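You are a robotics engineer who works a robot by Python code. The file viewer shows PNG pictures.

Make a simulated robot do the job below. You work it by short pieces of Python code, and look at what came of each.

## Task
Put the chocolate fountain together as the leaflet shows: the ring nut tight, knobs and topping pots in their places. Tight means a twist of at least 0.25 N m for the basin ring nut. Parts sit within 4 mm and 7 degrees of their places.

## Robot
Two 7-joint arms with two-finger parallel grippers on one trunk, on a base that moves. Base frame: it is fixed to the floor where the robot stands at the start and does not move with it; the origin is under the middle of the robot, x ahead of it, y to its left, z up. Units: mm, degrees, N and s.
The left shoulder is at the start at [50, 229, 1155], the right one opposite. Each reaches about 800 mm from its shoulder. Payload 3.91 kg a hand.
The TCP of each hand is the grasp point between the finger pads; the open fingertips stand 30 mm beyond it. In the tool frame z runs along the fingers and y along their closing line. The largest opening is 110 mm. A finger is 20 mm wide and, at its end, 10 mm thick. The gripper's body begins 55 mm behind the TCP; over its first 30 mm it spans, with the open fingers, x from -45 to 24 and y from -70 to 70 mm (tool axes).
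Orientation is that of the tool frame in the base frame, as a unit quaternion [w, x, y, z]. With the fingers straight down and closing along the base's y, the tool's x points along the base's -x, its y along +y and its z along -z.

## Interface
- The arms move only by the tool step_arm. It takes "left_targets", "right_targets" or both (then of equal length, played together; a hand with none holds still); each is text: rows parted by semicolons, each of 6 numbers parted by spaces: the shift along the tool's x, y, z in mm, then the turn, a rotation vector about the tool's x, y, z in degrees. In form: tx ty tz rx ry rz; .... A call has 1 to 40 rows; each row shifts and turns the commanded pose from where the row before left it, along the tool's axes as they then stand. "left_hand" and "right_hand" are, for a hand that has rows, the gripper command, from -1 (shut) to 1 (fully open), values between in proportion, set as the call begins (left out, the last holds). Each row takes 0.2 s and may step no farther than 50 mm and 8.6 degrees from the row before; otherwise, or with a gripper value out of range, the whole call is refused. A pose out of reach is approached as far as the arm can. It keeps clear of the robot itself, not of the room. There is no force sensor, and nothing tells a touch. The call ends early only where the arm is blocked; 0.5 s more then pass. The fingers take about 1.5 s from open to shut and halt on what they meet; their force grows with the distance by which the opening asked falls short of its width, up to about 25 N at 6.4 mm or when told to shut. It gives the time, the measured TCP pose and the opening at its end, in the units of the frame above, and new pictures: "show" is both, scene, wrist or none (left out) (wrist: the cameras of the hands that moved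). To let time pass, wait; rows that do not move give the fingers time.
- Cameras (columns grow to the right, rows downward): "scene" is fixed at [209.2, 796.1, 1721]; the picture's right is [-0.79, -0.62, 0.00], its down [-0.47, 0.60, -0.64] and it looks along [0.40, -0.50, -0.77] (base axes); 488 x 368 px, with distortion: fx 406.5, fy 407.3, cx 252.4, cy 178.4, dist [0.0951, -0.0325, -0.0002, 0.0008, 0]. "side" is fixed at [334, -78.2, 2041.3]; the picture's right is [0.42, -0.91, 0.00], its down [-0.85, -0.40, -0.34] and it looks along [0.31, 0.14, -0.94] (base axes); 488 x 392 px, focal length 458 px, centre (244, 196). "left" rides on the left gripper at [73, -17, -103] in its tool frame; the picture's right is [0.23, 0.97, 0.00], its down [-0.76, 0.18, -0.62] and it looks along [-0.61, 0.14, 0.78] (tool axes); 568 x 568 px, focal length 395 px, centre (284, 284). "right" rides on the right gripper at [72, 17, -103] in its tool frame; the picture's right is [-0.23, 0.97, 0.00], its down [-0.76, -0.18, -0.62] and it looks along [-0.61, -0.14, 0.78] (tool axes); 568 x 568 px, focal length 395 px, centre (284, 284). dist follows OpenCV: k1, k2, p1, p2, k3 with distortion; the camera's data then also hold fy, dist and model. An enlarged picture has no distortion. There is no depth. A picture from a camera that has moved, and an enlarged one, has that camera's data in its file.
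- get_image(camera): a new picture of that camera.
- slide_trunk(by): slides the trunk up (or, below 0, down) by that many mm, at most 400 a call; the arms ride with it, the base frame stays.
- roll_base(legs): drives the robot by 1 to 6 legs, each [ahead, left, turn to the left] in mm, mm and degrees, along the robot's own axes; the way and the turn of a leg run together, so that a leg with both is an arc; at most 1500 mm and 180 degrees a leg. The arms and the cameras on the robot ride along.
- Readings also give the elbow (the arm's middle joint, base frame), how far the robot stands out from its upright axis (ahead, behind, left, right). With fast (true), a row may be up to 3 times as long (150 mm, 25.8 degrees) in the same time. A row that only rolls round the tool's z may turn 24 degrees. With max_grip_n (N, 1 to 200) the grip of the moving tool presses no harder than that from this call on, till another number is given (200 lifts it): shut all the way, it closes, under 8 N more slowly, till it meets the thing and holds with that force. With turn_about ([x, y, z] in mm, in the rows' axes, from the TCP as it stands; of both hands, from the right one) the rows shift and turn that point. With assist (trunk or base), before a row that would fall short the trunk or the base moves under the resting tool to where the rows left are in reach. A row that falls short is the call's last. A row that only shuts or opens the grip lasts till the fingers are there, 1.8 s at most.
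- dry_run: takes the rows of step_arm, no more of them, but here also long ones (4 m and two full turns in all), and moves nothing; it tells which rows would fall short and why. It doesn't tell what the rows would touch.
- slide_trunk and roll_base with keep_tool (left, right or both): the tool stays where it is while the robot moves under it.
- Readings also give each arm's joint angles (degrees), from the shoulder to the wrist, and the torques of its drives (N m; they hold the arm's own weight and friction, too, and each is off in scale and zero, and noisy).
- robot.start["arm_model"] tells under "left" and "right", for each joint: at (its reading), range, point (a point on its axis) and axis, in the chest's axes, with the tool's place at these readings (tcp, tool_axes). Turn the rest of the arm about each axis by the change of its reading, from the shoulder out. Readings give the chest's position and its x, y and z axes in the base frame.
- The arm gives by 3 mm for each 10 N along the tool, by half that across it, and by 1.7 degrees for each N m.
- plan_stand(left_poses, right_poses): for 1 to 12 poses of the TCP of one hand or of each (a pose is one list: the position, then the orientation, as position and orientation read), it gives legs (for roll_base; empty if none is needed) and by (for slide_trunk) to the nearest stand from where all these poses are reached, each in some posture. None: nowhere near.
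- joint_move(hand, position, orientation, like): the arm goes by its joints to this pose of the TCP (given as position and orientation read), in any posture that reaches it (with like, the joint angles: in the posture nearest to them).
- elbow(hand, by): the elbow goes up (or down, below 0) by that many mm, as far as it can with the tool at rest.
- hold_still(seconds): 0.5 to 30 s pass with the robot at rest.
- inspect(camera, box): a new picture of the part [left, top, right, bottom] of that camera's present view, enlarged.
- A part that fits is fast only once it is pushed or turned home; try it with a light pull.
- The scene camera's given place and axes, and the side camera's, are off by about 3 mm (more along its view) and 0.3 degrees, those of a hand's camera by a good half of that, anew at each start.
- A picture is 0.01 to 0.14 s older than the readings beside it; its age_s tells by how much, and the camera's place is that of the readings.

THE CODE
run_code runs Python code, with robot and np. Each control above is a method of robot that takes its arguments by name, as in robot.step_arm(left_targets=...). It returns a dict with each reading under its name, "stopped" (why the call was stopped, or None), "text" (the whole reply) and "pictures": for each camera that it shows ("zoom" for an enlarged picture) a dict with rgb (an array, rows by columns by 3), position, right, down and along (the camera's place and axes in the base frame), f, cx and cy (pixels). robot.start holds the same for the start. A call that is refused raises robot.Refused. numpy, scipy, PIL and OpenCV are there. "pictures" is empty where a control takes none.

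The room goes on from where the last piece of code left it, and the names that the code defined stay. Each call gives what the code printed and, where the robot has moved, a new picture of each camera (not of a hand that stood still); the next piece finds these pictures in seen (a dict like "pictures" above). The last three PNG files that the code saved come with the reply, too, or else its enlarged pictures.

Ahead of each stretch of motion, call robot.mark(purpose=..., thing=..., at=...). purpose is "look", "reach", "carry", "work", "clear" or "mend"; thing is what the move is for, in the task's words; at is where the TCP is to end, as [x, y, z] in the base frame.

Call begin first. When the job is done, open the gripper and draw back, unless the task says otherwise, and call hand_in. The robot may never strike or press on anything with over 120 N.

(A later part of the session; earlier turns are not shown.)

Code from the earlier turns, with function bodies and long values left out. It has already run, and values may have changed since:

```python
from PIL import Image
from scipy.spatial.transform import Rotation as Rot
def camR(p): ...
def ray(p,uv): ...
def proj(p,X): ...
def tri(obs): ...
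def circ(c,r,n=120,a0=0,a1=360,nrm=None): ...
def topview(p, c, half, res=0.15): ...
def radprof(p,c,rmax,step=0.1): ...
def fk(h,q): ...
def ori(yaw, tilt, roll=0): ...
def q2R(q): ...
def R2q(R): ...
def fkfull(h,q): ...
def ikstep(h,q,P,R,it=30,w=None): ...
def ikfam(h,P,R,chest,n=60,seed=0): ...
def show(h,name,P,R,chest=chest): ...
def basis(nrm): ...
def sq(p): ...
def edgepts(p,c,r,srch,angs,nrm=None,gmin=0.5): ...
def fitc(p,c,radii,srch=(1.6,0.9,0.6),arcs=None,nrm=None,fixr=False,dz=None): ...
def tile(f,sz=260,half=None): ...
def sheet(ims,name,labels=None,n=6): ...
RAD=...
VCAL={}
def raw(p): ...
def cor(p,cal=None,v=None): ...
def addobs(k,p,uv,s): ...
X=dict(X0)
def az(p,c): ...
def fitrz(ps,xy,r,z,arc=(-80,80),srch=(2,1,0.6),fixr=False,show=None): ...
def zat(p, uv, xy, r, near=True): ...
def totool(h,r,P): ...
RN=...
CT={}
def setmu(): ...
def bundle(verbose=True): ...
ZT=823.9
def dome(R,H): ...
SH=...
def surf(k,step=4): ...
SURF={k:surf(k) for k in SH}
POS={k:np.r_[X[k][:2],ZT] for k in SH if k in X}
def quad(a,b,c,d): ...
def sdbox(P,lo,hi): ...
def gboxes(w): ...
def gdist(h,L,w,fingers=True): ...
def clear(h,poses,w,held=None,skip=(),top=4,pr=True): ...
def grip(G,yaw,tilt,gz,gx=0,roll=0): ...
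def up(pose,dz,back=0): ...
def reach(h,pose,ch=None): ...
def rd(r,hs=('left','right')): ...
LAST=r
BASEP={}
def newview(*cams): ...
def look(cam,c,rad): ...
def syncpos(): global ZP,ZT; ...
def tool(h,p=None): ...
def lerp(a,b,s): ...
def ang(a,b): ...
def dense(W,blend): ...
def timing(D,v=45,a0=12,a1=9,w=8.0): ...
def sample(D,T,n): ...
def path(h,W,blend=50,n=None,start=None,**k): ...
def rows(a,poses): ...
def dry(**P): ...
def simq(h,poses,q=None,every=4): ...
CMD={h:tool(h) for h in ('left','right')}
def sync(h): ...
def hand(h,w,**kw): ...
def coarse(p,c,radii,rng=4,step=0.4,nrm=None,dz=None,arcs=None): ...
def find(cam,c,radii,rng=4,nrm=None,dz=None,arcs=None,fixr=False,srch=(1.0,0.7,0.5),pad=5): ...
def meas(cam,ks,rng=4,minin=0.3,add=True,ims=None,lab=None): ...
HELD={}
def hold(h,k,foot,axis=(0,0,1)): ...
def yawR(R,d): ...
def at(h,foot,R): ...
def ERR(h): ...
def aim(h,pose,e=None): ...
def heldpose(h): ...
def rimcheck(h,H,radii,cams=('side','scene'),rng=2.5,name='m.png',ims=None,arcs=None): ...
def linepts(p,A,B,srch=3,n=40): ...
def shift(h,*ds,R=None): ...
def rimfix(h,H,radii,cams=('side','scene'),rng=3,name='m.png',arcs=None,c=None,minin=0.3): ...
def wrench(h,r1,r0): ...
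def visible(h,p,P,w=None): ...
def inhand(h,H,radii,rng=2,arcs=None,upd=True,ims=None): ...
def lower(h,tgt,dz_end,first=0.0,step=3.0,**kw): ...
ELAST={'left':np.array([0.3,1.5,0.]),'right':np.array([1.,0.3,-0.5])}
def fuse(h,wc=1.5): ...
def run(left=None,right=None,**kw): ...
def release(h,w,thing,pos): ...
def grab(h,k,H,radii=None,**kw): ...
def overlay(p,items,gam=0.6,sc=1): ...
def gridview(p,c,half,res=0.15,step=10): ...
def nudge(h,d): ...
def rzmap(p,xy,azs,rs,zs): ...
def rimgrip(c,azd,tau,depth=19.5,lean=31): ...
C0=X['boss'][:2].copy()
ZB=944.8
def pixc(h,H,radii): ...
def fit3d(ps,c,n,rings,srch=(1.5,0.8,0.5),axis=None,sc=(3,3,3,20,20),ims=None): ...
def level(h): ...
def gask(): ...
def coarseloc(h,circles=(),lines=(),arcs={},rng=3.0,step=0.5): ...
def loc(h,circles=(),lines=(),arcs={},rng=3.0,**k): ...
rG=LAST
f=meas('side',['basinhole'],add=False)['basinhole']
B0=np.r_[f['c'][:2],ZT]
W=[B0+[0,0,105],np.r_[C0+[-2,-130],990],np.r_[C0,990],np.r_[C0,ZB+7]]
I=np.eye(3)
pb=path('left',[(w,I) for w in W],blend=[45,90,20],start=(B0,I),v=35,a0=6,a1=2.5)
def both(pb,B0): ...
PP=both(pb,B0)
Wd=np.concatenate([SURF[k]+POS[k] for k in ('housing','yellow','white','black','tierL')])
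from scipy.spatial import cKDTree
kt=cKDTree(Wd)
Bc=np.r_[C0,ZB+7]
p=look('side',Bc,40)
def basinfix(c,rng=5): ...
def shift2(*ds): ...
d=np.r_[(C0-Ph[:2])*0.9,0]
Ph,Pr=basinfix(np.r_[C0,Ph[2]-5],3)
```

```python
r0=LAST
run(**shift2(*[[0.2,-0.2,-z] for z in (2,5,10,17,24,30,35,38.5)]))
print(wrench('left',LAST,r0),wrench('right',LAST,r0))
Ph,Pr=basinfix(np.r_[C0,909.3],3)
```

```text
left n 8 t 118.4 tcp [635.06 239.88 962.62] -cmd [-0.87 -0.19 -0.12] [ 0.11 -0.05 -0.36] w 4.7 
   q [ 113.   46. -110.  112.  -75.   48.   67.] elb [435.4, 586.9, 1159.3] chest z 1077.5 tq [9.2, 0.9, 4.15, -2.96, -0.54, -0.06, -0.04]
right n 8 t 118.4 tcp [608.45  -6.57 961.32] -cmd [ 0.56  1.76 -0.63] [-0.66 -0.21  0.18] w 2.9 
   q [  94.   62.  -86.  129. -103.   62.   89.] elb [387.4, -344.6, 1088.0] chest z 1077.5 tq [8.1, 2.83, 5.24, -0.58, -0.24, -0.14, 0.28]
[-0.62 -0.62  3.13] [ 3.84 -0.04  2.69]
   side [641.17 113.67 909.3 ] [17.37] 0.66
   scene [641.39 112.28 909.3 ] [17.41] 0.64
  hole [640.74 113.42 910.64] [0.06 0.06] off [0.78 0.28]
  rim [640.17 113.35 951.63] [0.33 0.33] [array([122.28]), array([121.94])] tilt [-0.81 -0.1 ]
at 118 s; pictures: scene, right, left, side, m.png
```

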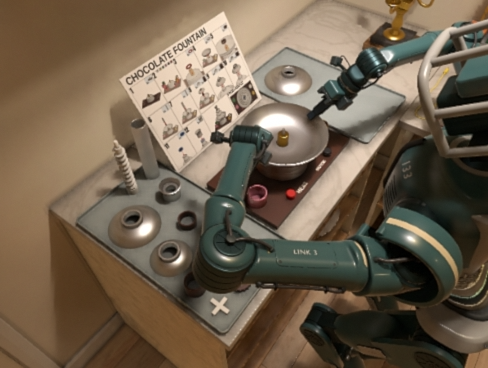

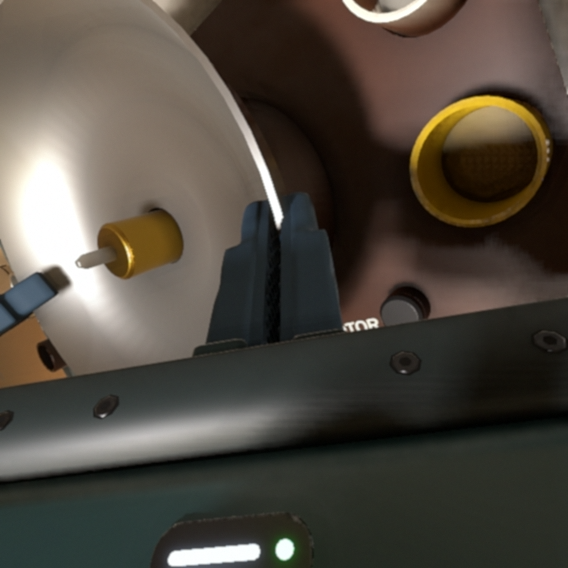

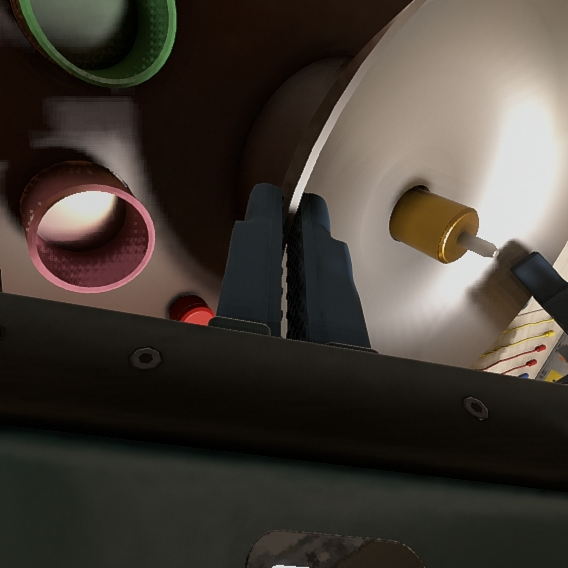

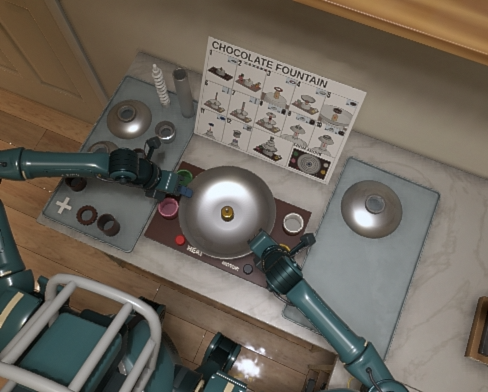

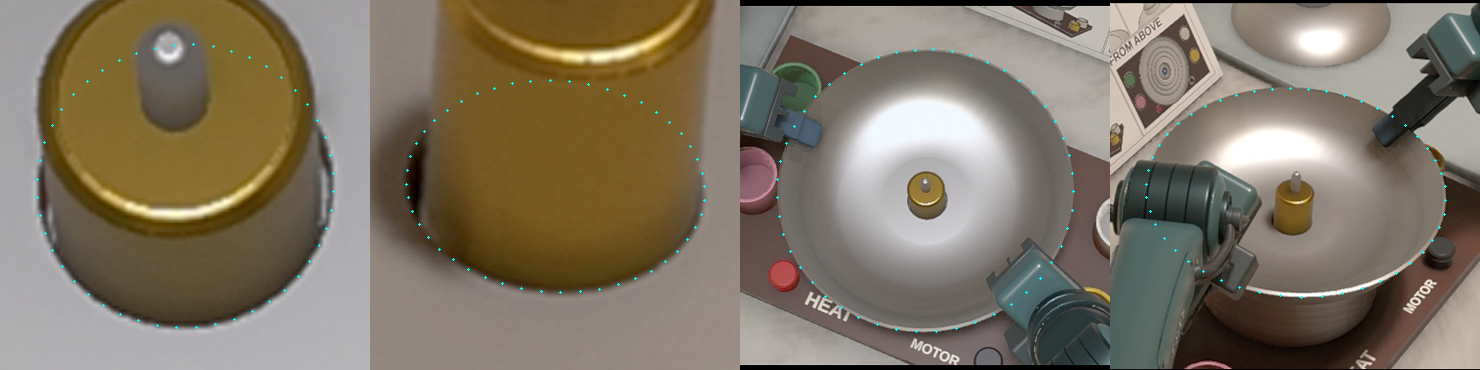

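```python
POS['basin']=np.r_[C0,907.0]
def camat(h,pose):
    P,R=pose; Rc=RN[h]@R.T; return dict(position=P+R@CT[h],right=Rc[0],down=Rc[1],along=Rc[2],f=394.7,cx=284,cy=284)
cands={'back100':up(CMD['right'],0,100),'back70 out50':(up(CMD['right'],0,70)[0]+[0,-50,0],CMD['right'][1]),'lean':(np.array([600,-95,1020.]),Rot.from_euler('x',18,degrees=True).as_matrix()@CMD['right'][1]),'side':(np.array([610,-110,1020.]),ori(75,65))}
for k,g in cands.items():
    c=camat('right',g); print(k,g[0],'cam',c['position'],proj(c,[np.r_[C0,z] for z in (910,945,1000,1060,1130)]).round(0).tolist(),reach('right',g))
    th=np.linspace(0,2*np.pi,36); ring=np.concatenate([np.c_[C0[0]+r*np.cos(th),C0[1]+r*np.sin(th),0*th+z] for r,z in ((112,1030),(112,1060),(112,1090),(75,1000),(75,1140))])
    print('    gap to turning hand',gdist('right',(ring-g[0])@g[1],24))
```

```text
back100 [ 561.31  -47.25 1041.43] cam [ 573.24 -129.24 1136.7 ] [[195.0, 171.0], [160.0, 177.0], [90.0, 190.0], [-17.0, 208.0], [-222.0, 244.0]] 278.0
    gap to turning hand (np.float64(31.714494982585123), 'tip-')
back70 out50 [ 575.29  -85.58 1017.58] cam [ 587.21 -167.57 1112.86] [[154.0, 209.0], [116.0, 218.0], [42.0, 236.0], [-71.0, 264.0], [-281.0, 315.0]] 290.0
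    gap to turning hand (np.float64(67.89212533624878), 'tip-')
lean [ 600.  -95. 1020.] cam [ 611.92 -202.42 1085.27] [[241.0, 209.0], [207.0, 221.0], [146.0, 242.0], [65.0, 270.0], [-55.0, 312.0]] 322.0
    gap to turning hand (np.float64(63.748409155005426), 'tip-')
side [ 610. -110. 1020.] cam [ 610.91 -174.43 1128.58] [[251.0, 102.0], [238.0, 64.0], [211.0, -16.0], [167.0, -149.0], [71.0, -435.0]] 394.0
    gap to turning hand (np.float64(81.14664422850103), 'tip-')
at 118 s; pictures: none, as the robot has not moved
```

```python
robot.mark(purpose='clear',thing='basin',at=up(CMD['left'],0,45)[0].round(0).tolist())
run(left=[CMD['left']],right=[CMD['right']],wl=26,wr=26,quiet=True)
Ph,Pr=basinfix(np.r_[C0,909.3],3); ZF_=Pr[2]-42.7; POS['basin']=np.r_[Pr[:2],ZF_]; print('basin foot',ZF_)
SH['nut']=[(28.3,0),(28.3,13.5),(16,13.5)]; SURF['nut']=surf('nut')
SH['cross']=[(26,0),(26,7),(1,7)]; SURF['cross']=surf('cross'); POS['cross']=np.r_[X['gasket'][:2],ZT]
gN=grip(np.r_[X['nut'][:2],ZT+3.6],58,0,30); hN=up(gN,22)
pr=path('right',[up(CMD['right'],0,45),cands['lean']],blend=22,a1=4)
pl=path('left',[up(CMD['left'],0,45),(np.array([540,420,985.]),ori(35,5)),up(gN,70),hN],blend=[22,80,25],a1=3)
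clear('left',pl[:3],40); clear('left',pl[3:],68); clear('right',pr,26); simq('left',pl,every=5)
dry(left=pl,right=pr+[pr[-1]]*(len(pl)-len(pr)))
```

```text
side [641.17 113.6  909.3 ] [17.36] 0.66
   scene [641.42 112.28 909.3 ] [17.39] 0.64
  hole [640.78 113.37 910.59] [0.05 0.05] off [0.81 0.23]
  rim [640.52 113.22 951.89] [0.11 0.11] [array([122.12]), array([122.09])] tilt [-0.37 -0.21]
basin foot 909.1921740211232
  clear left basin 18.2 tip-@0; pink 54.1 tip-@0; housing 59.7 tip+@0; green 61.7 tip-@0
  clear left nut 13.4 tip+@15; tray 25.6 @15; spL 31.3 fing+@15; cross 32.5 tip-@15
  clear right basin 10.6 tip+@0; yellow 57.1 tip+@0; housing 58.1 tip-@0; gasket 81.5 tip-@0
    0 [ 114.   48. -110.  113.  -74.   49.   66.] elb [ 429.  591. 1162.] 
    5 [ 128.   60. -114.  122.  -73.   74.   82.] elb [ 365.  632. 1177.] 
    10 [ 132.   73. -122.  128.  -78.   90.   98.] elb [ 310.  665. 1140.] 
    15 [ 127.   83. -126.  130.  -87.   87.  104.] elb [ 275.  679. 1101.] 
    18 [ 124.   83. -128.  130.  -89.   84.  104.] elb [ 276.  679. 1098.] 
every row is in reach
at 119 s; pictures: scene, right, left, side, m.png
```

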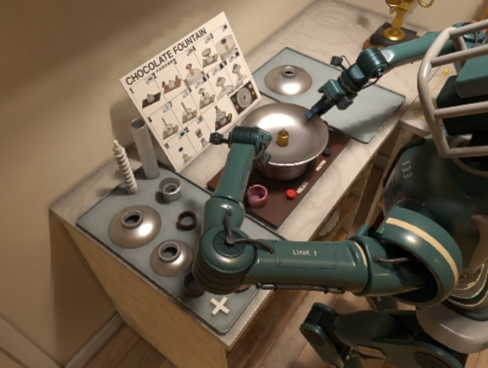

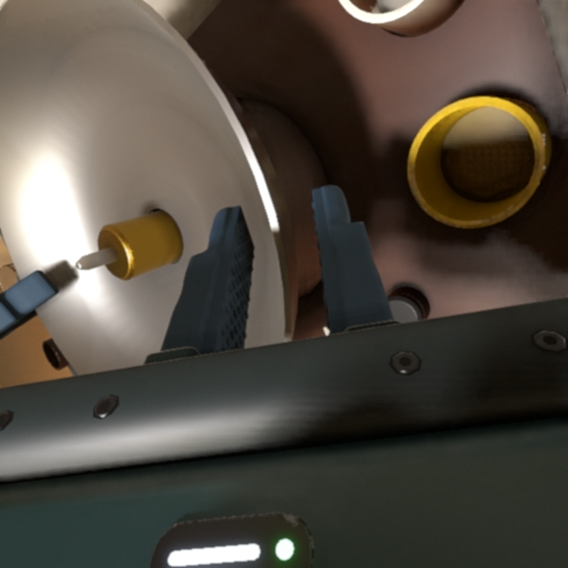

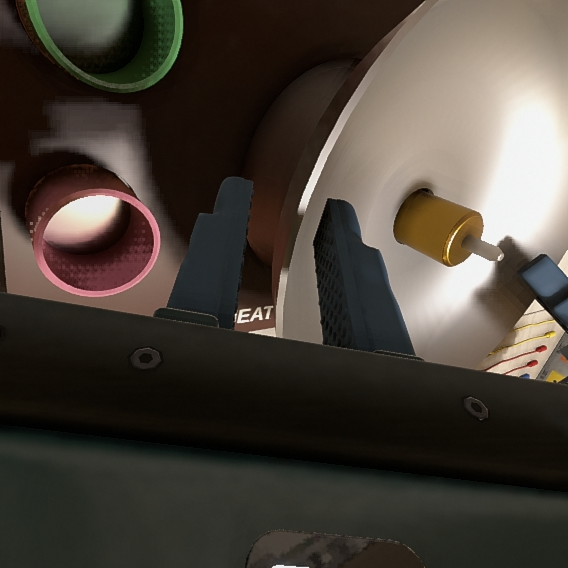

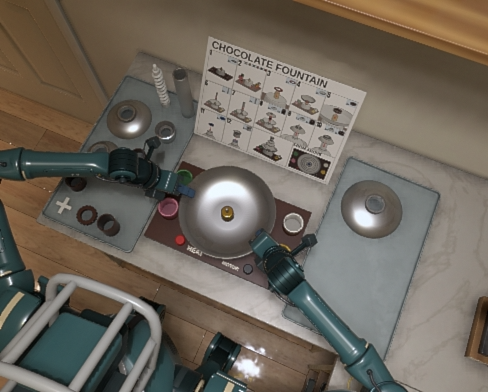

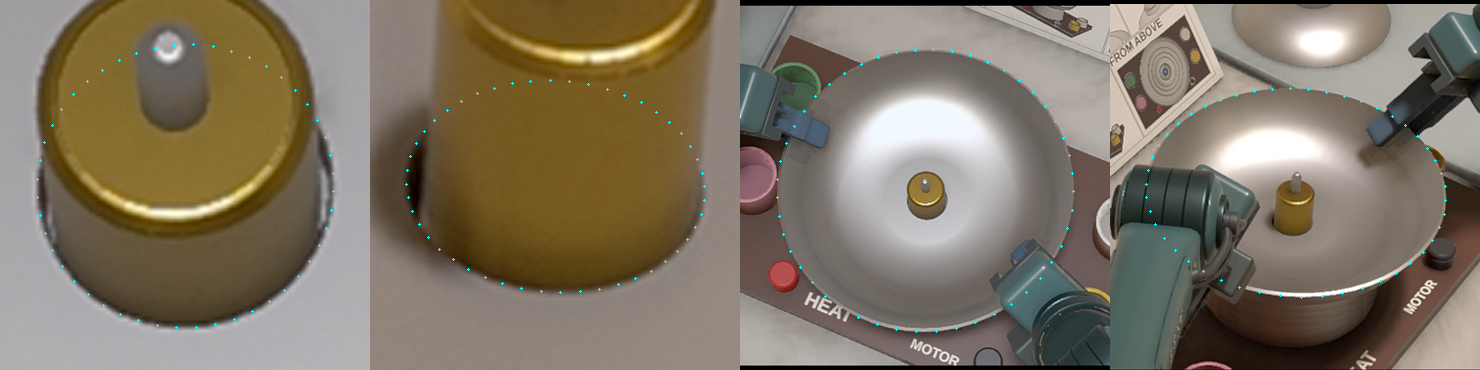

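```python
robot.mark(purpose='reach',thing='basin ring nut',at=gN[0].round(0).tolist())
run(left=pl[:4],right=pr[:4],quiet=True) if False else None
run(left=pl,right=pr,wl=68)
Ph,Pr=basinfix(np.r_[C0,910.5],3); X['basinP']=Pr.copy(); RAD['basinP']=[122.1]; POS['basin']=np.r_[Pr[:2],Pr[2]-43.5]
X['nut'][2]=836.6
loc('left',['spL','spM','nut'])
p=look('left',X['nut']-[0,0,5],36); Image.fromarray(overlay(p,[(X['nut'],27),(X['nut'],16.5),(np.r_[X['nut'][:2],ZT],27)],sc=1.6)).save('a.png')
```

```text
left n 19 t 123.5 tcp [497.74 479.95 878.33] -cmd [-0.36  1.61 -0.58] [0.04 0.12 0.05] w 68.2 
   q [ 123.   82. -127.  130.  -90.   84.  104.] elb [275.5, 678.4, 1098.6] chest z 1078.4 tq [5.25, -4.17, 4.76, -0.53, 0.01, -0.12, 0.0]
right n 9 t 123.5 tcp [ 600.58  -95.15 1019.78] -cmd [ 0.58 -0.15 -0.22] [0.19 0.22 0.12] w 25.6 
   q [ 91.  84. -78. 124. -70.  51.  60.] elb [278.5, -390.4, 1083.2] chest z 1078.4 tq [6.63, 0.87, 6.15, -0.71, 0.16, -0.86, 0.15]
   side [640.77 113.34 910.5 ] [17.37] 0.66
   scene [640.81 113.14 910.5 ] [17.39] 0.64
  hole [640.71 113.31 910.69] [0.01 0.01] off [0.75 0.17]
  rim [640.62 113.28 951.81] [0.04 0.04] [array([122.13]), array([122.1])] tilt [-0.13 -0.04]
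  loc shift [ 0.92  0.1  -0.39] +- [0.3  0.5  0.85] | nut:95/0.05/0.14
  tcp [497.98 480.79 878.25] -cmd [-0.13  2.44 -0.66]
at 124 s; pictures: scene, right, left, side, m.png, loc.png, a.png
```

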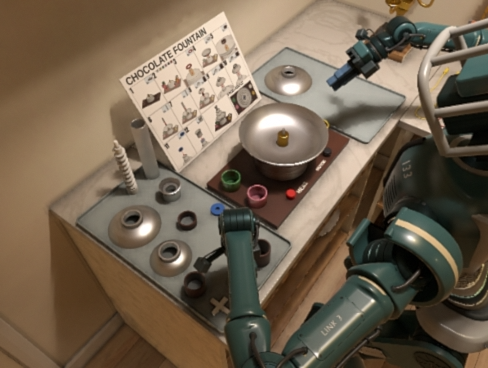

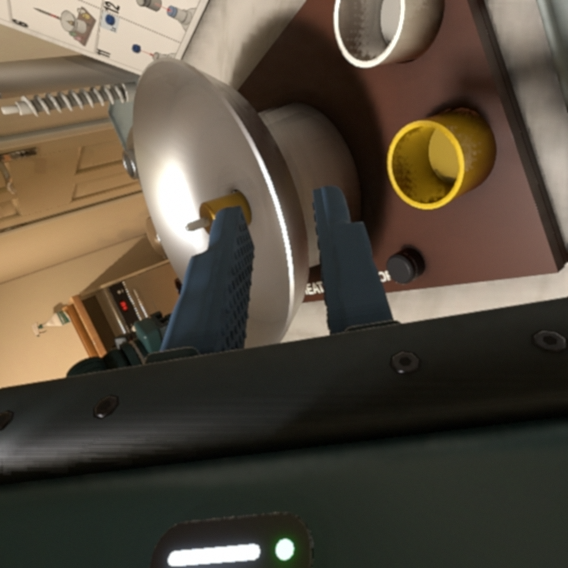

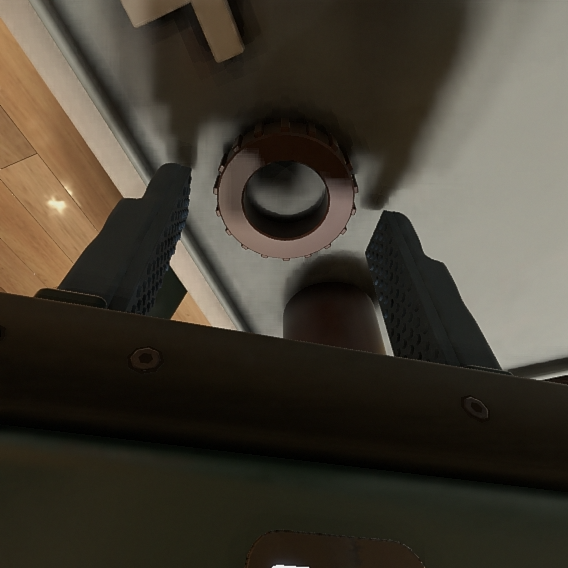

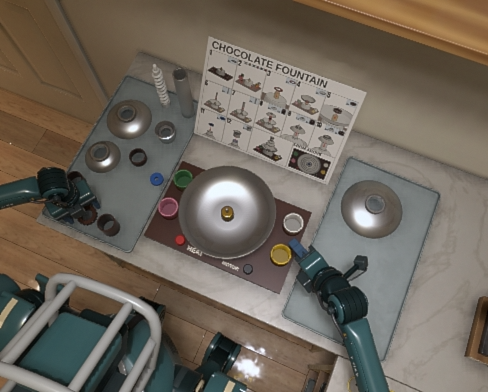

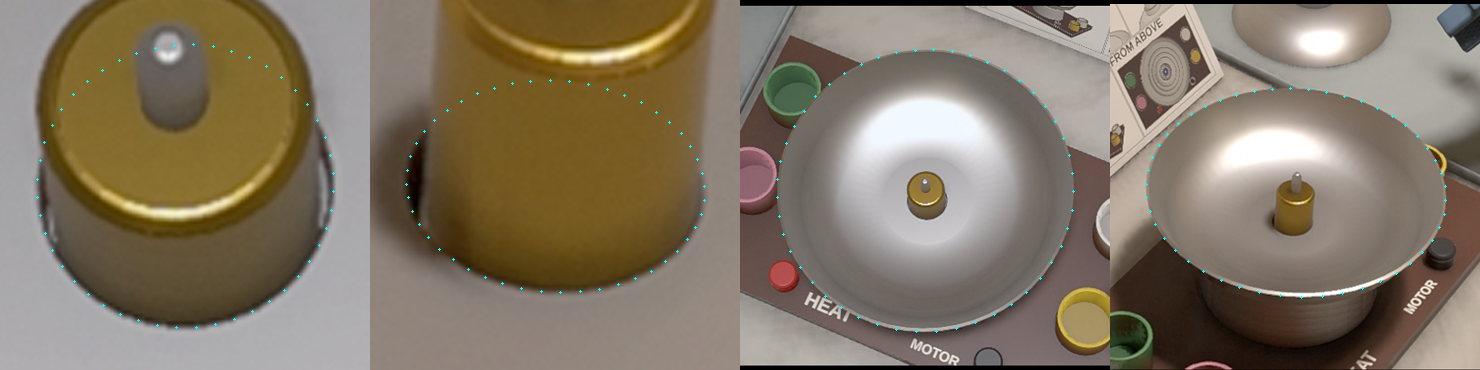

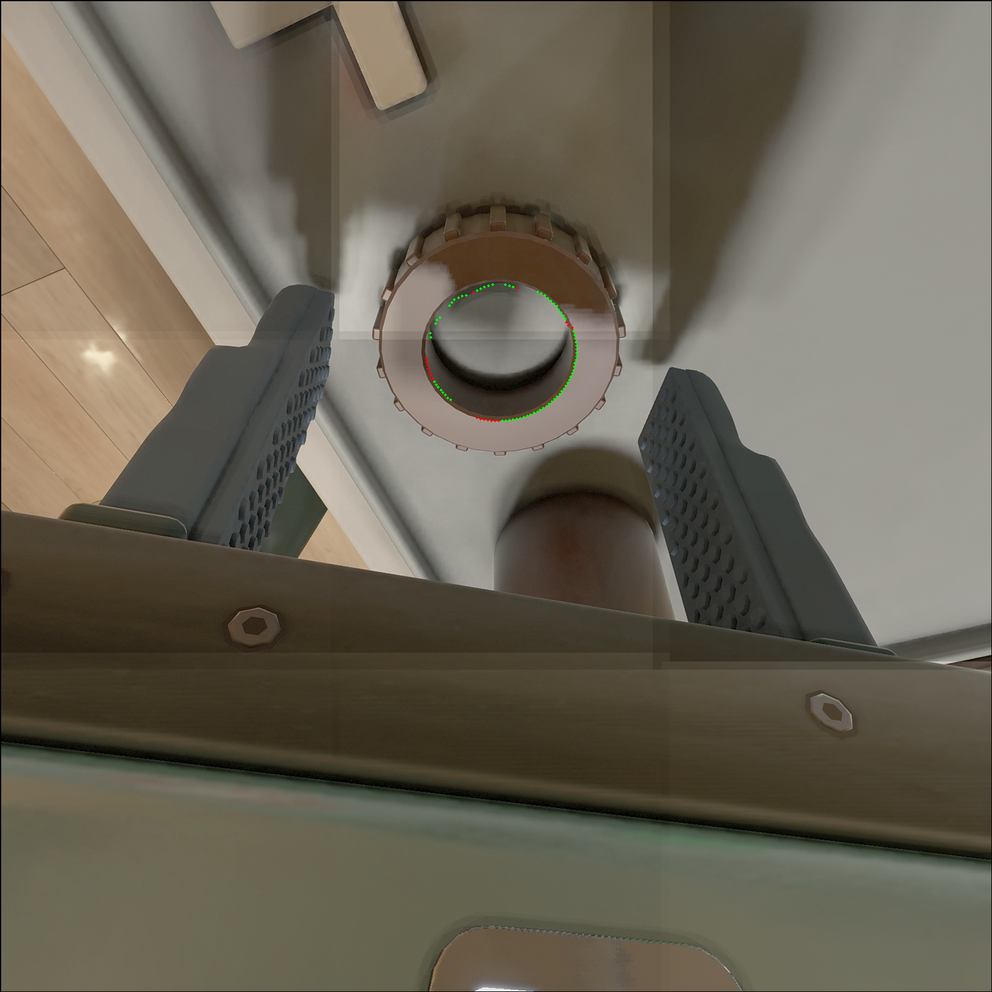

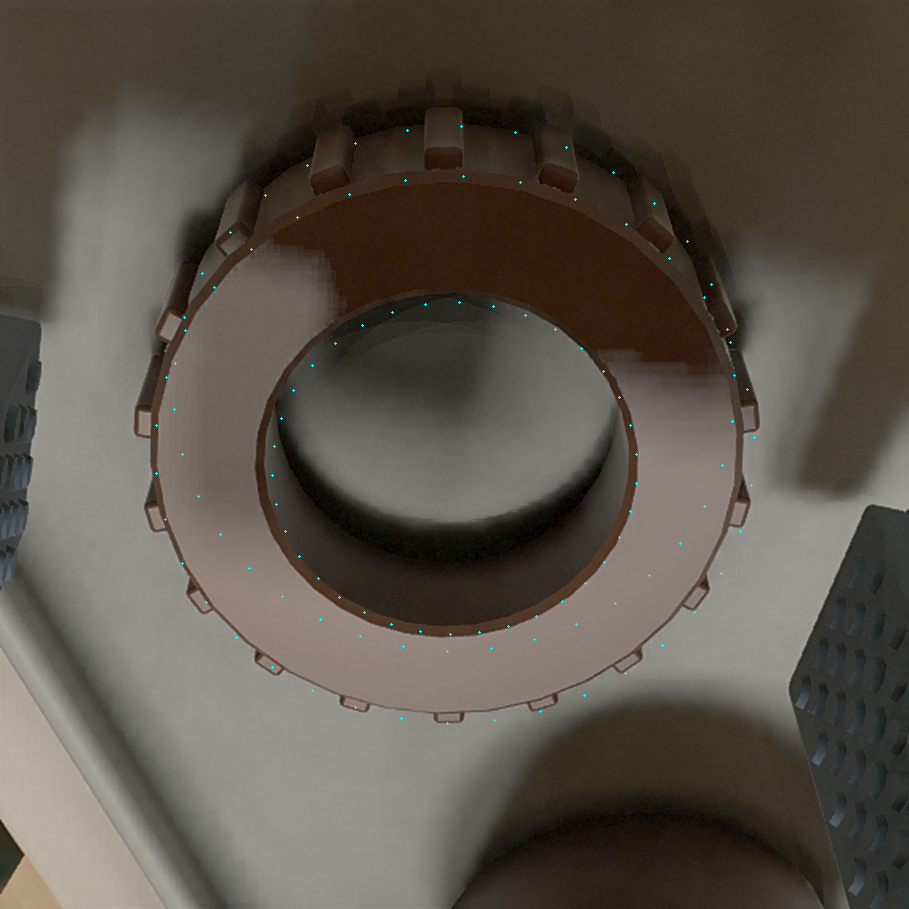

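```python
X['nut'][2]=837.3
f=find('left',X['nut'],[17.1,25.8],2.5,srch=(.6,.4,.3)); print(f['c'],f['r'],f['inl']); RAD['nut']=list(f['r']); ims=[tile(f,500)]
print('foot',fitrz([f['p']],f['c'],26.3,ZT,arc=(-60,60),srch=(1.2,.7,.5),fixr=True,show=[]))
gN=grip(np.r_[f['c'][:2],ZT+3.6],58,0,30)
run(left=path('left',[aim('left',gN)],v=8,a0=2,a1=1.5))
f=grab('left','nut',14); ims.append(tile(f,500)); sheet(ims,'m.png')
print([l for l in LAST['text'].split('\n') if 'allow' in l])
```

```text
[497.66 479.3  837.3 ] [17.18 25.95] 0.9
foot (np.float64(26.3), np.float64(822.56), 0.11)
left n 5 t 125.0 tcp [497.54 479.26 857.44] -cmd [-0.26  2.41 -0.12] [0.05 0.21 0.14] w 68.2 
   q [ 118.   82. -125.  130.  -92.   82.  104.] elb [279.4, 681.6, 1092.6] chest z 1072.3 tq [5.85, -3.16, 4.97, -0.07, 0.18, -0.01, -0.06]
   grip w 52.7 d [-0.77  0.96  0.  ] r [16.91 25.87] inl 0.89
held ('nut', array([ 0.01, -0.11, 34.56]), array([-0., -0., -1.]))
["left joints allow a turn about the tool's z of: [270.0, -60.0]"]
at 126 s; pictures: scene, left, side, m.png
```

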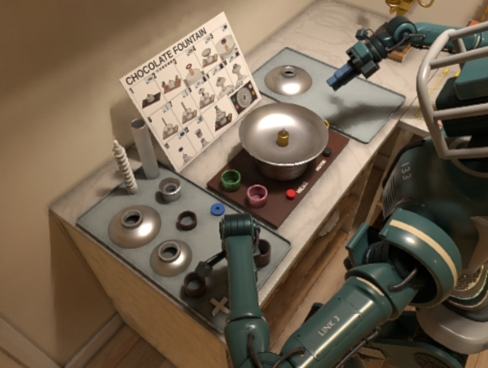

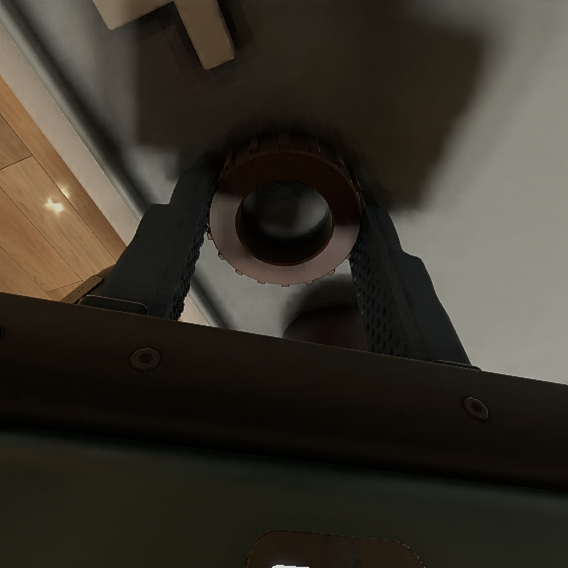

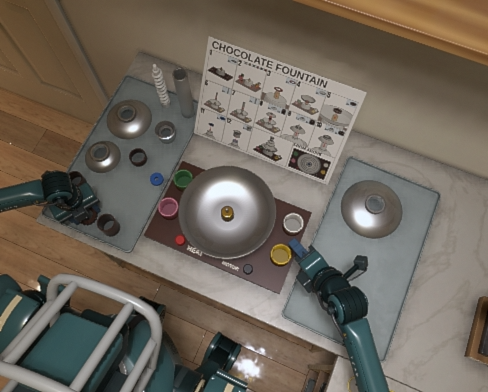

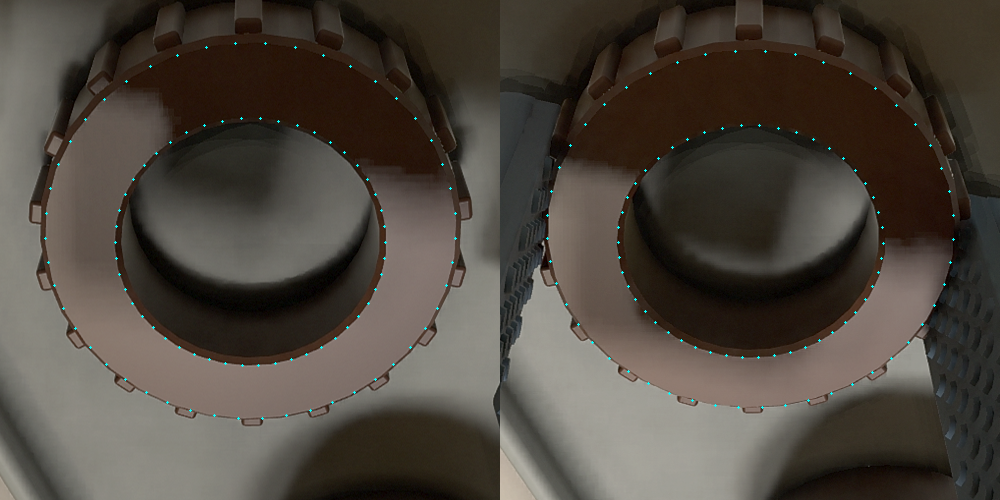

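```python
def slowend(P,n=3,dz=3.0):
    """the last pose is reached by slow rows, as an insertion is"""
    g=P[-1]; return P[:-1]+[(g[0]-[0,0,dz*i],g[1]) for i in range(0,n+1)]
R=ori(88,0); e=np.array([0.3,0.6,0.3])
W=[up(CMD['left'],150),at('left',np.r_[C0+[-5,15],1005],R),aim('left',at('left',np.r_[C0,975],R),e),aim('left',at('left',np.r_[C0,ZB+2.5+9],R),e)]
pl=slowend(path('left',W,blend=[85,40,12],a1=3.5)); clear('left',pl[2:-12],53,held=HELD['left']); dry(left=pl); simq('left',pl,every=0)
robot.mark(purpose='carry',thing='basin ring nut',at=at('left',np.r_[C0,911],R)[0].round(0).tolist())
r=run(left=pl)
X['bossE']=np.r_[C0,943.0]; RAD['bossE']=[15.7]; X['bossT']=np.r_[C0,ZB]; RAD['bossT']=[13.4]; X['holeP']=Ph.copy(); RAD['holeP']=[17.35]
loc('left',['basinP','holeP'])
F,n=heldpose('left'); print('foot',F,F[:2]-C0)
Image.fromarray(overlay(look('left',np.r_[C0,ZB+6],34),[(X['bossE'],15.7),(np.r_[C0,965],1.8),(np.r_[C0,ZB],4),(F+14*n,17.1),(F+14*n,25.9)],sc=1.6)).save('a.png')
```

```text
clear left spL 23.9 held@0; basin 42.5 held@7; spM 57.9 held@0; cross 58.5 held@0
every row is in reach
    22 [ 119.    3. -112.   77.  -56.   79.  153.] elb [ 497.  373. 1218.] 
left n 23 t 130.9 tcp [639.18 113.94 981.32] -cmd [-0.58  1.41 -0.25] [-0.01 -0.14 -0.19] w 52.7 
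   q [ 115.    5. -107.   78.  -63.   82.  155.] elb [507.6, 382.2, 1198.9] chest z 1077.2 tq [12.5, 1.69, 4.79, -3.17, 0.03, -0.16, -0.03]
  loc shift [ 0.55  0.41 -0.21] +- [0.42 0.91 0.36] | basinP:17/-0.00/0.04
  tcp [639.3  114.51 981.18] -cmd [-0.47  1.98 -0.39]
foot [639.28 114.52 946.61] [-0.68  1.38]
at 131 s; pictures: scene, left, side, loc.png, a.png
```

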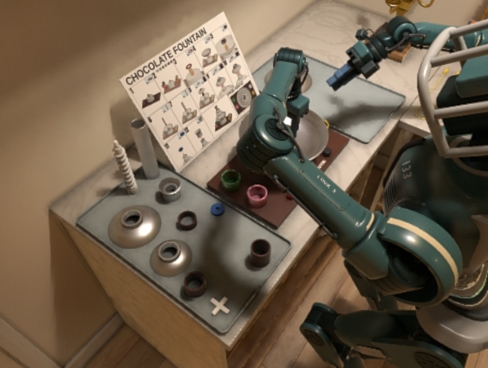

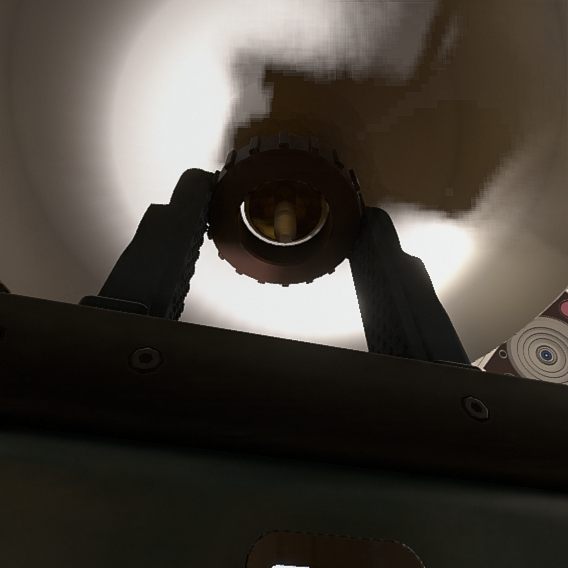

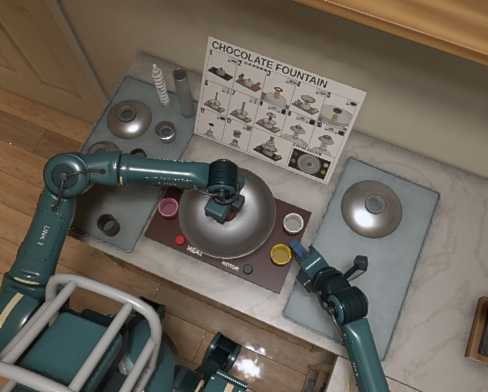

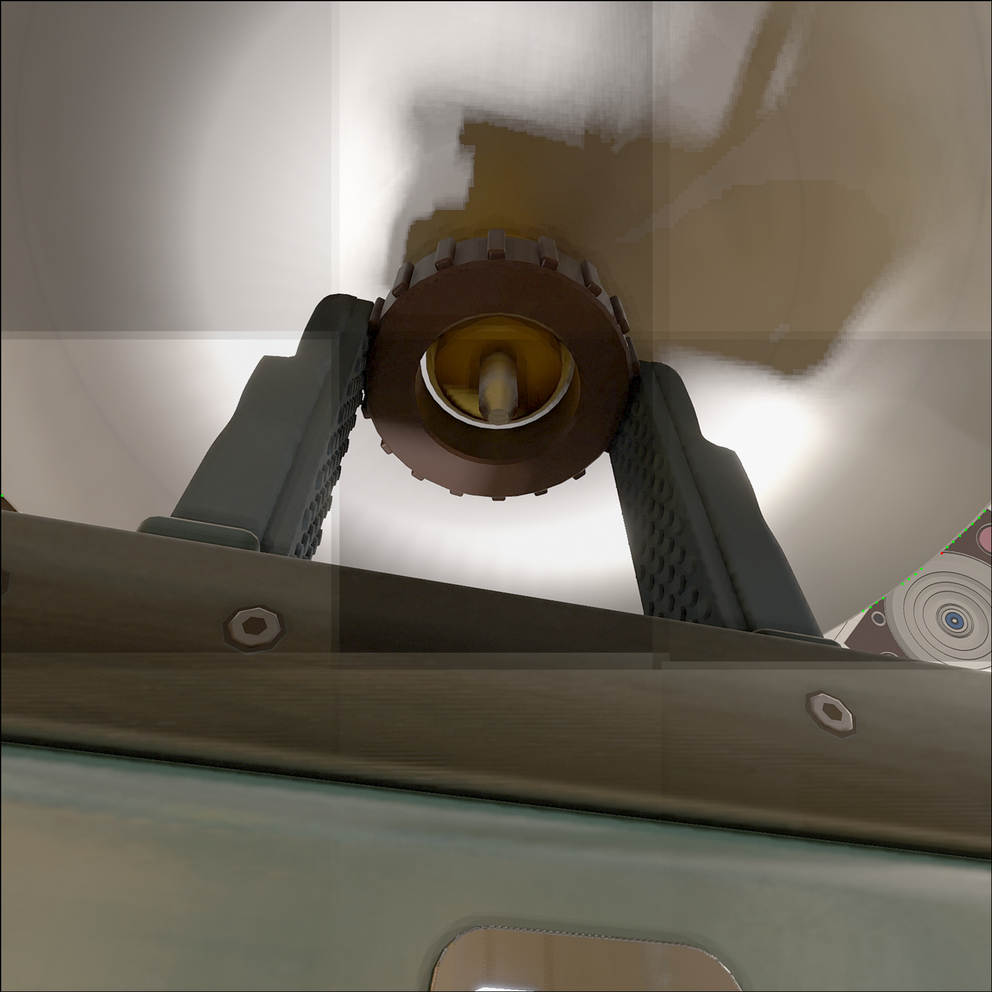

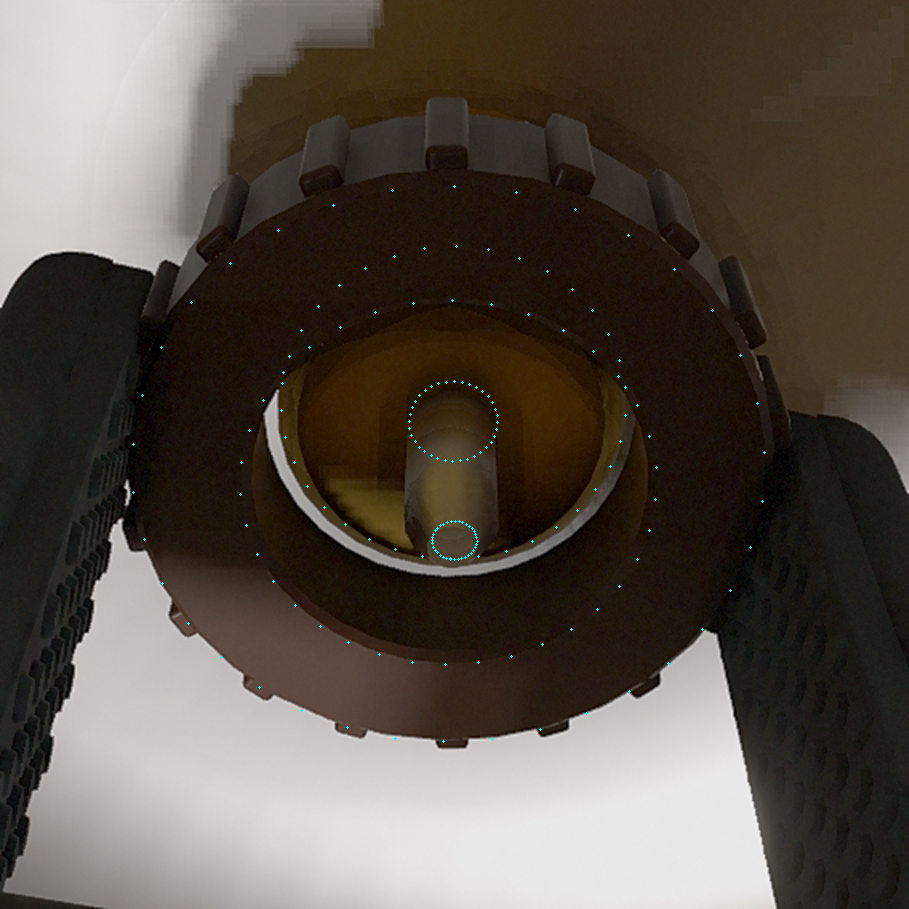

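```python
newview('right'); fuse('right',0.5); loc('right',['basinP','whiteP','yellowP'],['right'],name='b.png')
pR=look('right',np.r_[C0,ZB+4],42)
Image.fromarray(overlay(pR,[(X['bossE'],15.7),(F,26.3),(F+14*n,26.3)],sc=1.6)).save('a.png')
pL=look('left',np.r_[C0,ZB+2],24)
def arcfit(p,c,r,arc,srch=(.9,.6,.4),fixr=True):
    a=az(p,c); f=fitc(p,c,[r],srch=srch,arcs=[[(a+arc[0],a+arc[1])]],fixr=fixr); return f
fb=arcfit(pL,X['bossE']+[0,-.4,0],15.7,(100,260),srch=(.5,.4,.3)); fn=arcfit(pL,F+0.6*n,16.5,(100,260),srch=(.5,.4,.3))
print('boss',fb['c'],fb['inl'],'nut',fn['c'],fn['inl'],'rel',fn['c'][:2]-fb['c'][:2])
sheet([tile(fb,500),tile(fn,500)],'m.png')
```

```text
loc shift [ 0.61 -0.59 -0.63] +- [0.3  0.14 0.27] | basinP:191/-0.07/0.12 whiteP:62/-0.20/0.20 whiteP:70/0.04/0.05 yellowP:120/-0.12/0.12 yellowP:120/0.10/0.10 right:108/0.02/0.06
  tcp [ 601.77  -96.06 1019.83] -cmd [ 1.77 -1.06 -0.17]
boss [639.89 112.2  943.  ] 1.0 nut [639.37 114.63 947.21] 1.0 rel [-0.52  2.44]
at 131 s; pictures: b.png, a.png, m.png
```

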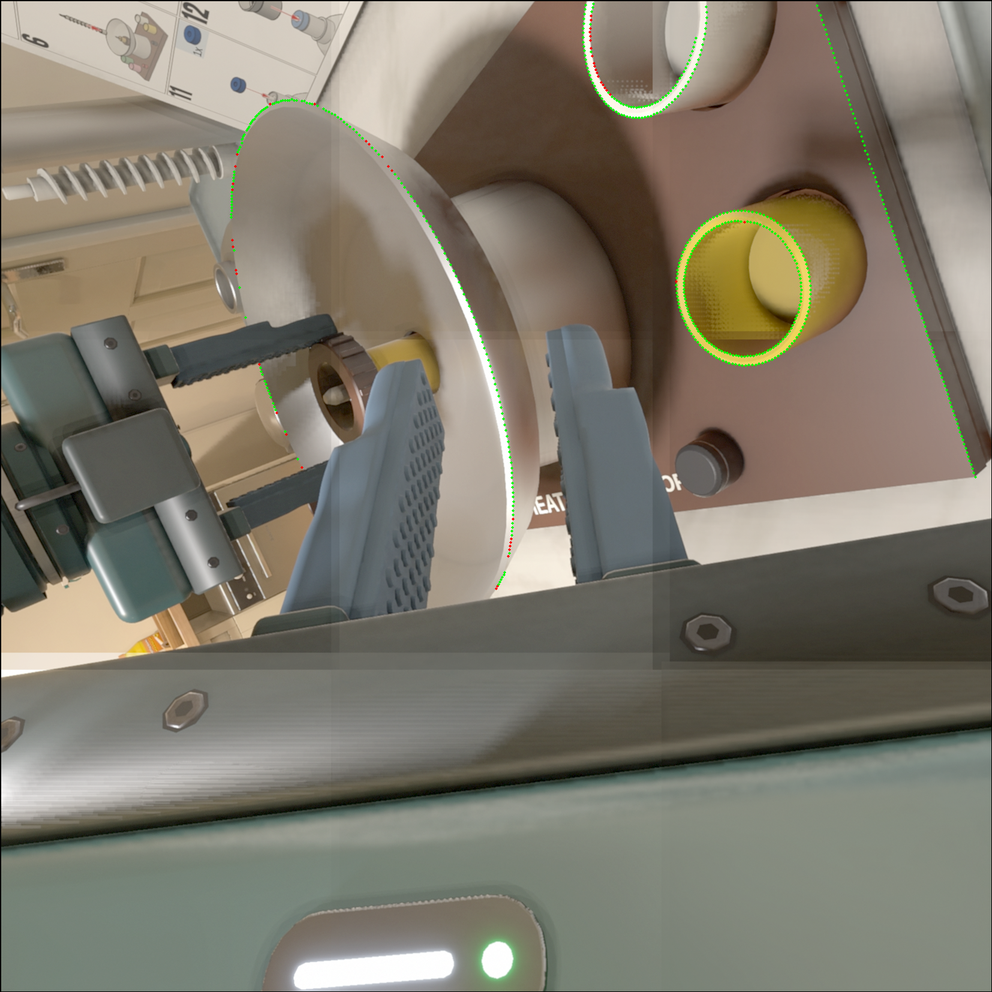

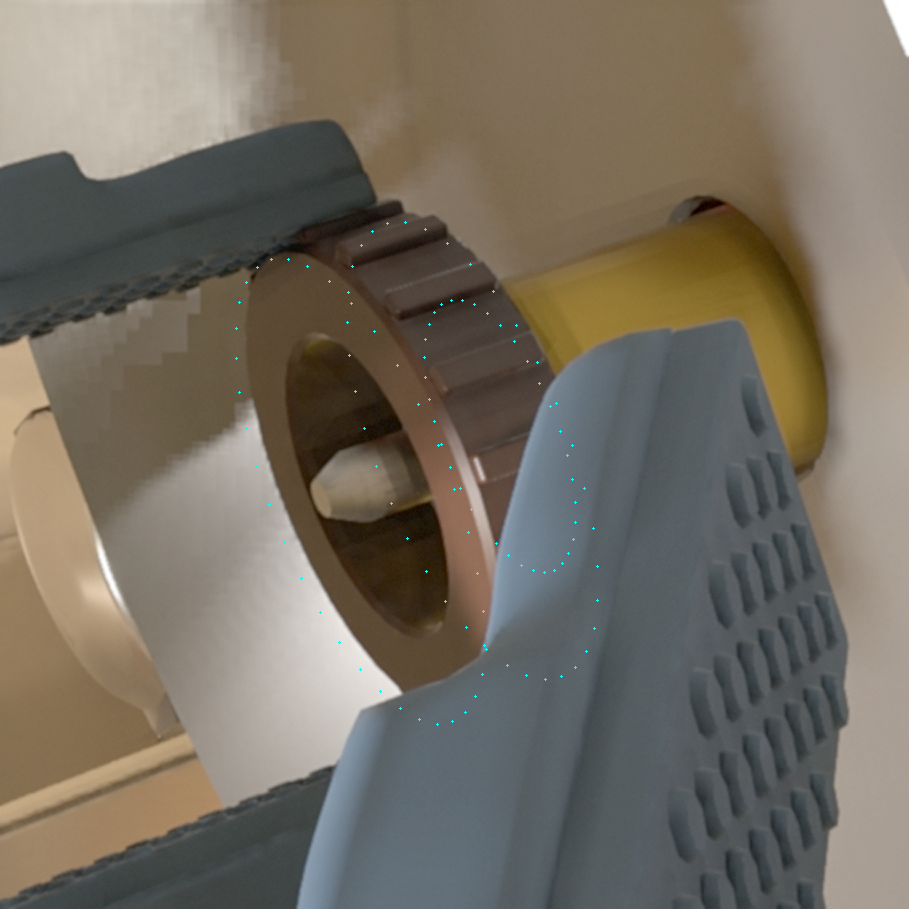

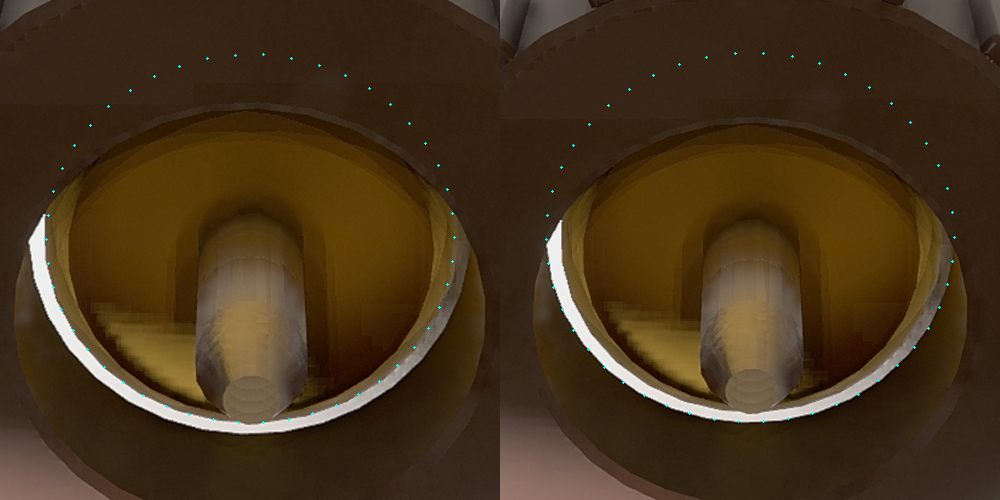

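```python
def moveview(h,d):
    b=BASEP[h]; VCAL[b['vid']]=VCAL[b['vid']]+np.r_[camR(b)@np.array(d),0,0,0]; ELAST[h]=tool(h)[0]-CMD[h][0]
def nutfix():
    F,n=heldpose('left'); pL=look('left',np.r_[C0,ZB+2],24)
    c=coarse(pL,X['bossE'].copy(),[15.7],1.2,0.2,arcs=[[(az(pL,C0)+110,az(pL,C0)+250)]]) if False else X['bossE']+[0,-.4,0]
    fb=arcfit(pL,c,15.7,(100,260),srch=(.5,.4,.3)); moveview('left',X['bossE']-fb['c'])
    F,n=heldpose('left'); pR=look('right',F+14*n,36)
    c=coarse(pR,F+14*n,[17.1],4); fr=fitc(pR,c,[17.1],srch=(.9,.6,.5),fixr=True)
    o,d=ray(pR,fr['uv']); v=X['bossE']-cor(BASEP['left'])['position']; v/=np.linalg.norm(v)
    M=np.eye(3)-np.outer(d,d); s=np.linalg.lstsq((M@v)[:,None],M@(o-(F+14*n)),rcond=None)[0][0]
    moveview('left',s*v); F,n=heldpose('left'); print('s',round(s,2),'miss',M@(o-(F+14*n)),'foot',F,'off',F[:2]-C0,'inl',fb['inl'],fr['inl']); sheet([tile(fb,400),tile(fr,400)],'m.png'); return F
F=nutfix()
```

```text
s 1.67 miss [ 0.37 -0.01  0.05] foot [639.51 114.7  945.14] off [-0.45  1.56] inl 1.0 0.9
at 131 s; pictures: m.png
```

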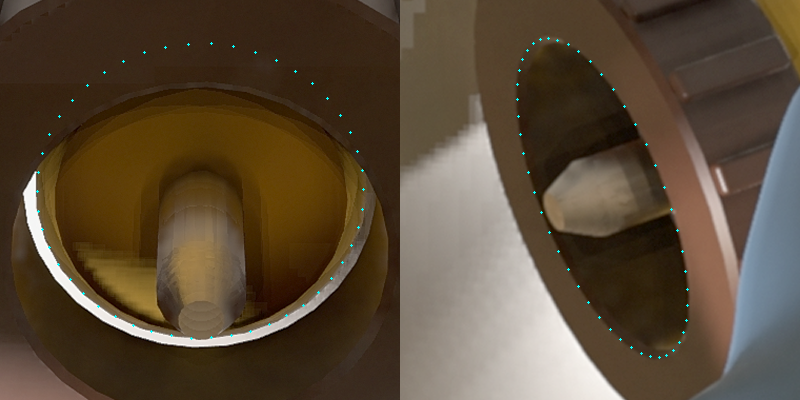

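```python
def nutfix(show=True):
    F,n=heldpose('left'); pL=look('left',np.r_[C0,ZB+2],24); a=az(pL,C0)
    Ft,_=heldpose('left')
    # pin tip and boss edge tie the view to the boss
    c=coarse(pL,X['bossE'].copy(),[15.7,13.3],2.0,0.2,dz=[0,1.8],arcs=[[(a+100,a+260)],[(a+60,a+300)]])
    fb=arcfit(pL,c,15.7,(100,260),srch=(.4,.3,.3)); moveview('left',X['bossE']-fb['c'])
    F,n=heldpose('left'); pR=look('right',F+14*n,36)
    c=coarse(pR,F+14*n,[17.1],4); fr=fitc(pR,c,[17.1],srch=(.9,.6,.5),fixr=True)
    o,d=ray(pR,fr['uv']); v=X['bossE']-cor(BASEP['left'])['position']; v/=np.linalg.norm(v)
    M=np.eye(3)-np.outer(d,d); s=np.linalg.lstsq((M@v)[:,None],M@(o-(F+14*n)),rcond=None)[0][0]
    moveview('left',s*v); F,n=heldpose('left'); print('s',round(s,2),'miss',M@(o-(F+14*n)),'foot',F,'off',F[:2]-C0,'inl',fb['inl'],fr['inl']); sheet([tile(fb,400),tile(fr,400)],'m.png'); return F
def reright():
    v=VCAL[BASEP['right']['vid']].copy(); b0=cor(BASEP['right']); newview('right'); b=BASEP['right']
    VCAL[b['vid']]=np.zeros(6); c=cor(b); VCAL[b['vid']]=np.r_[camR(b)@(b0['position']-c['position']),0,0,0]
    loc('right',['basinP','whiteP','yellowP'],['right'],name='b.png',rng=1.5)
r0=LAST
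run(left=shift('left',[0.25,-1.0,-0.3],[0.3,-1.4,-1.3])); print(wrench('left',LAST,r0))
reright(); F=nutfix()
```

```text
left n 2 t 131.5 tcp [638.55 113.62 978.87] -cmd [-1.52  2.5  -1.4 ] [ 0.02 -0.05 -0.2 ] w 52.6 
   q [ 115.    5. -107.   78.  -63.   82.  155.] elb [508.2, 381.0, 1199.0] chest z 1077.2 tq [12.68, 1.91, 4.78, -2.97, 0.01, -0.13, -0.01]
[ 0.07 -0.22 -0.16]
  loc shift [ 0.58 -0.59 -0.59] +- [0.3  0.15 0.27] | basinP:201/-0.08/0.16 whiteP:61/-0.20/0.22 whiteP:70/0.04/0.05 yellowP:120/-0.12/0.12 yellowP:120/0.04/0.10 right:108/-0.02/0.06
  tcp [ 601.74  -95.97 1019.84] -cmd [ 1.74 -0.97 -0.16]
s 1.57 miss [ 0.01 -0.    0.  ] foot [639.72 114.41 942.91] off [-0.25  1.28] inl 0.7592592592592593 0.8
at 132 s; pictures: scene, side, b.png, m.png
```

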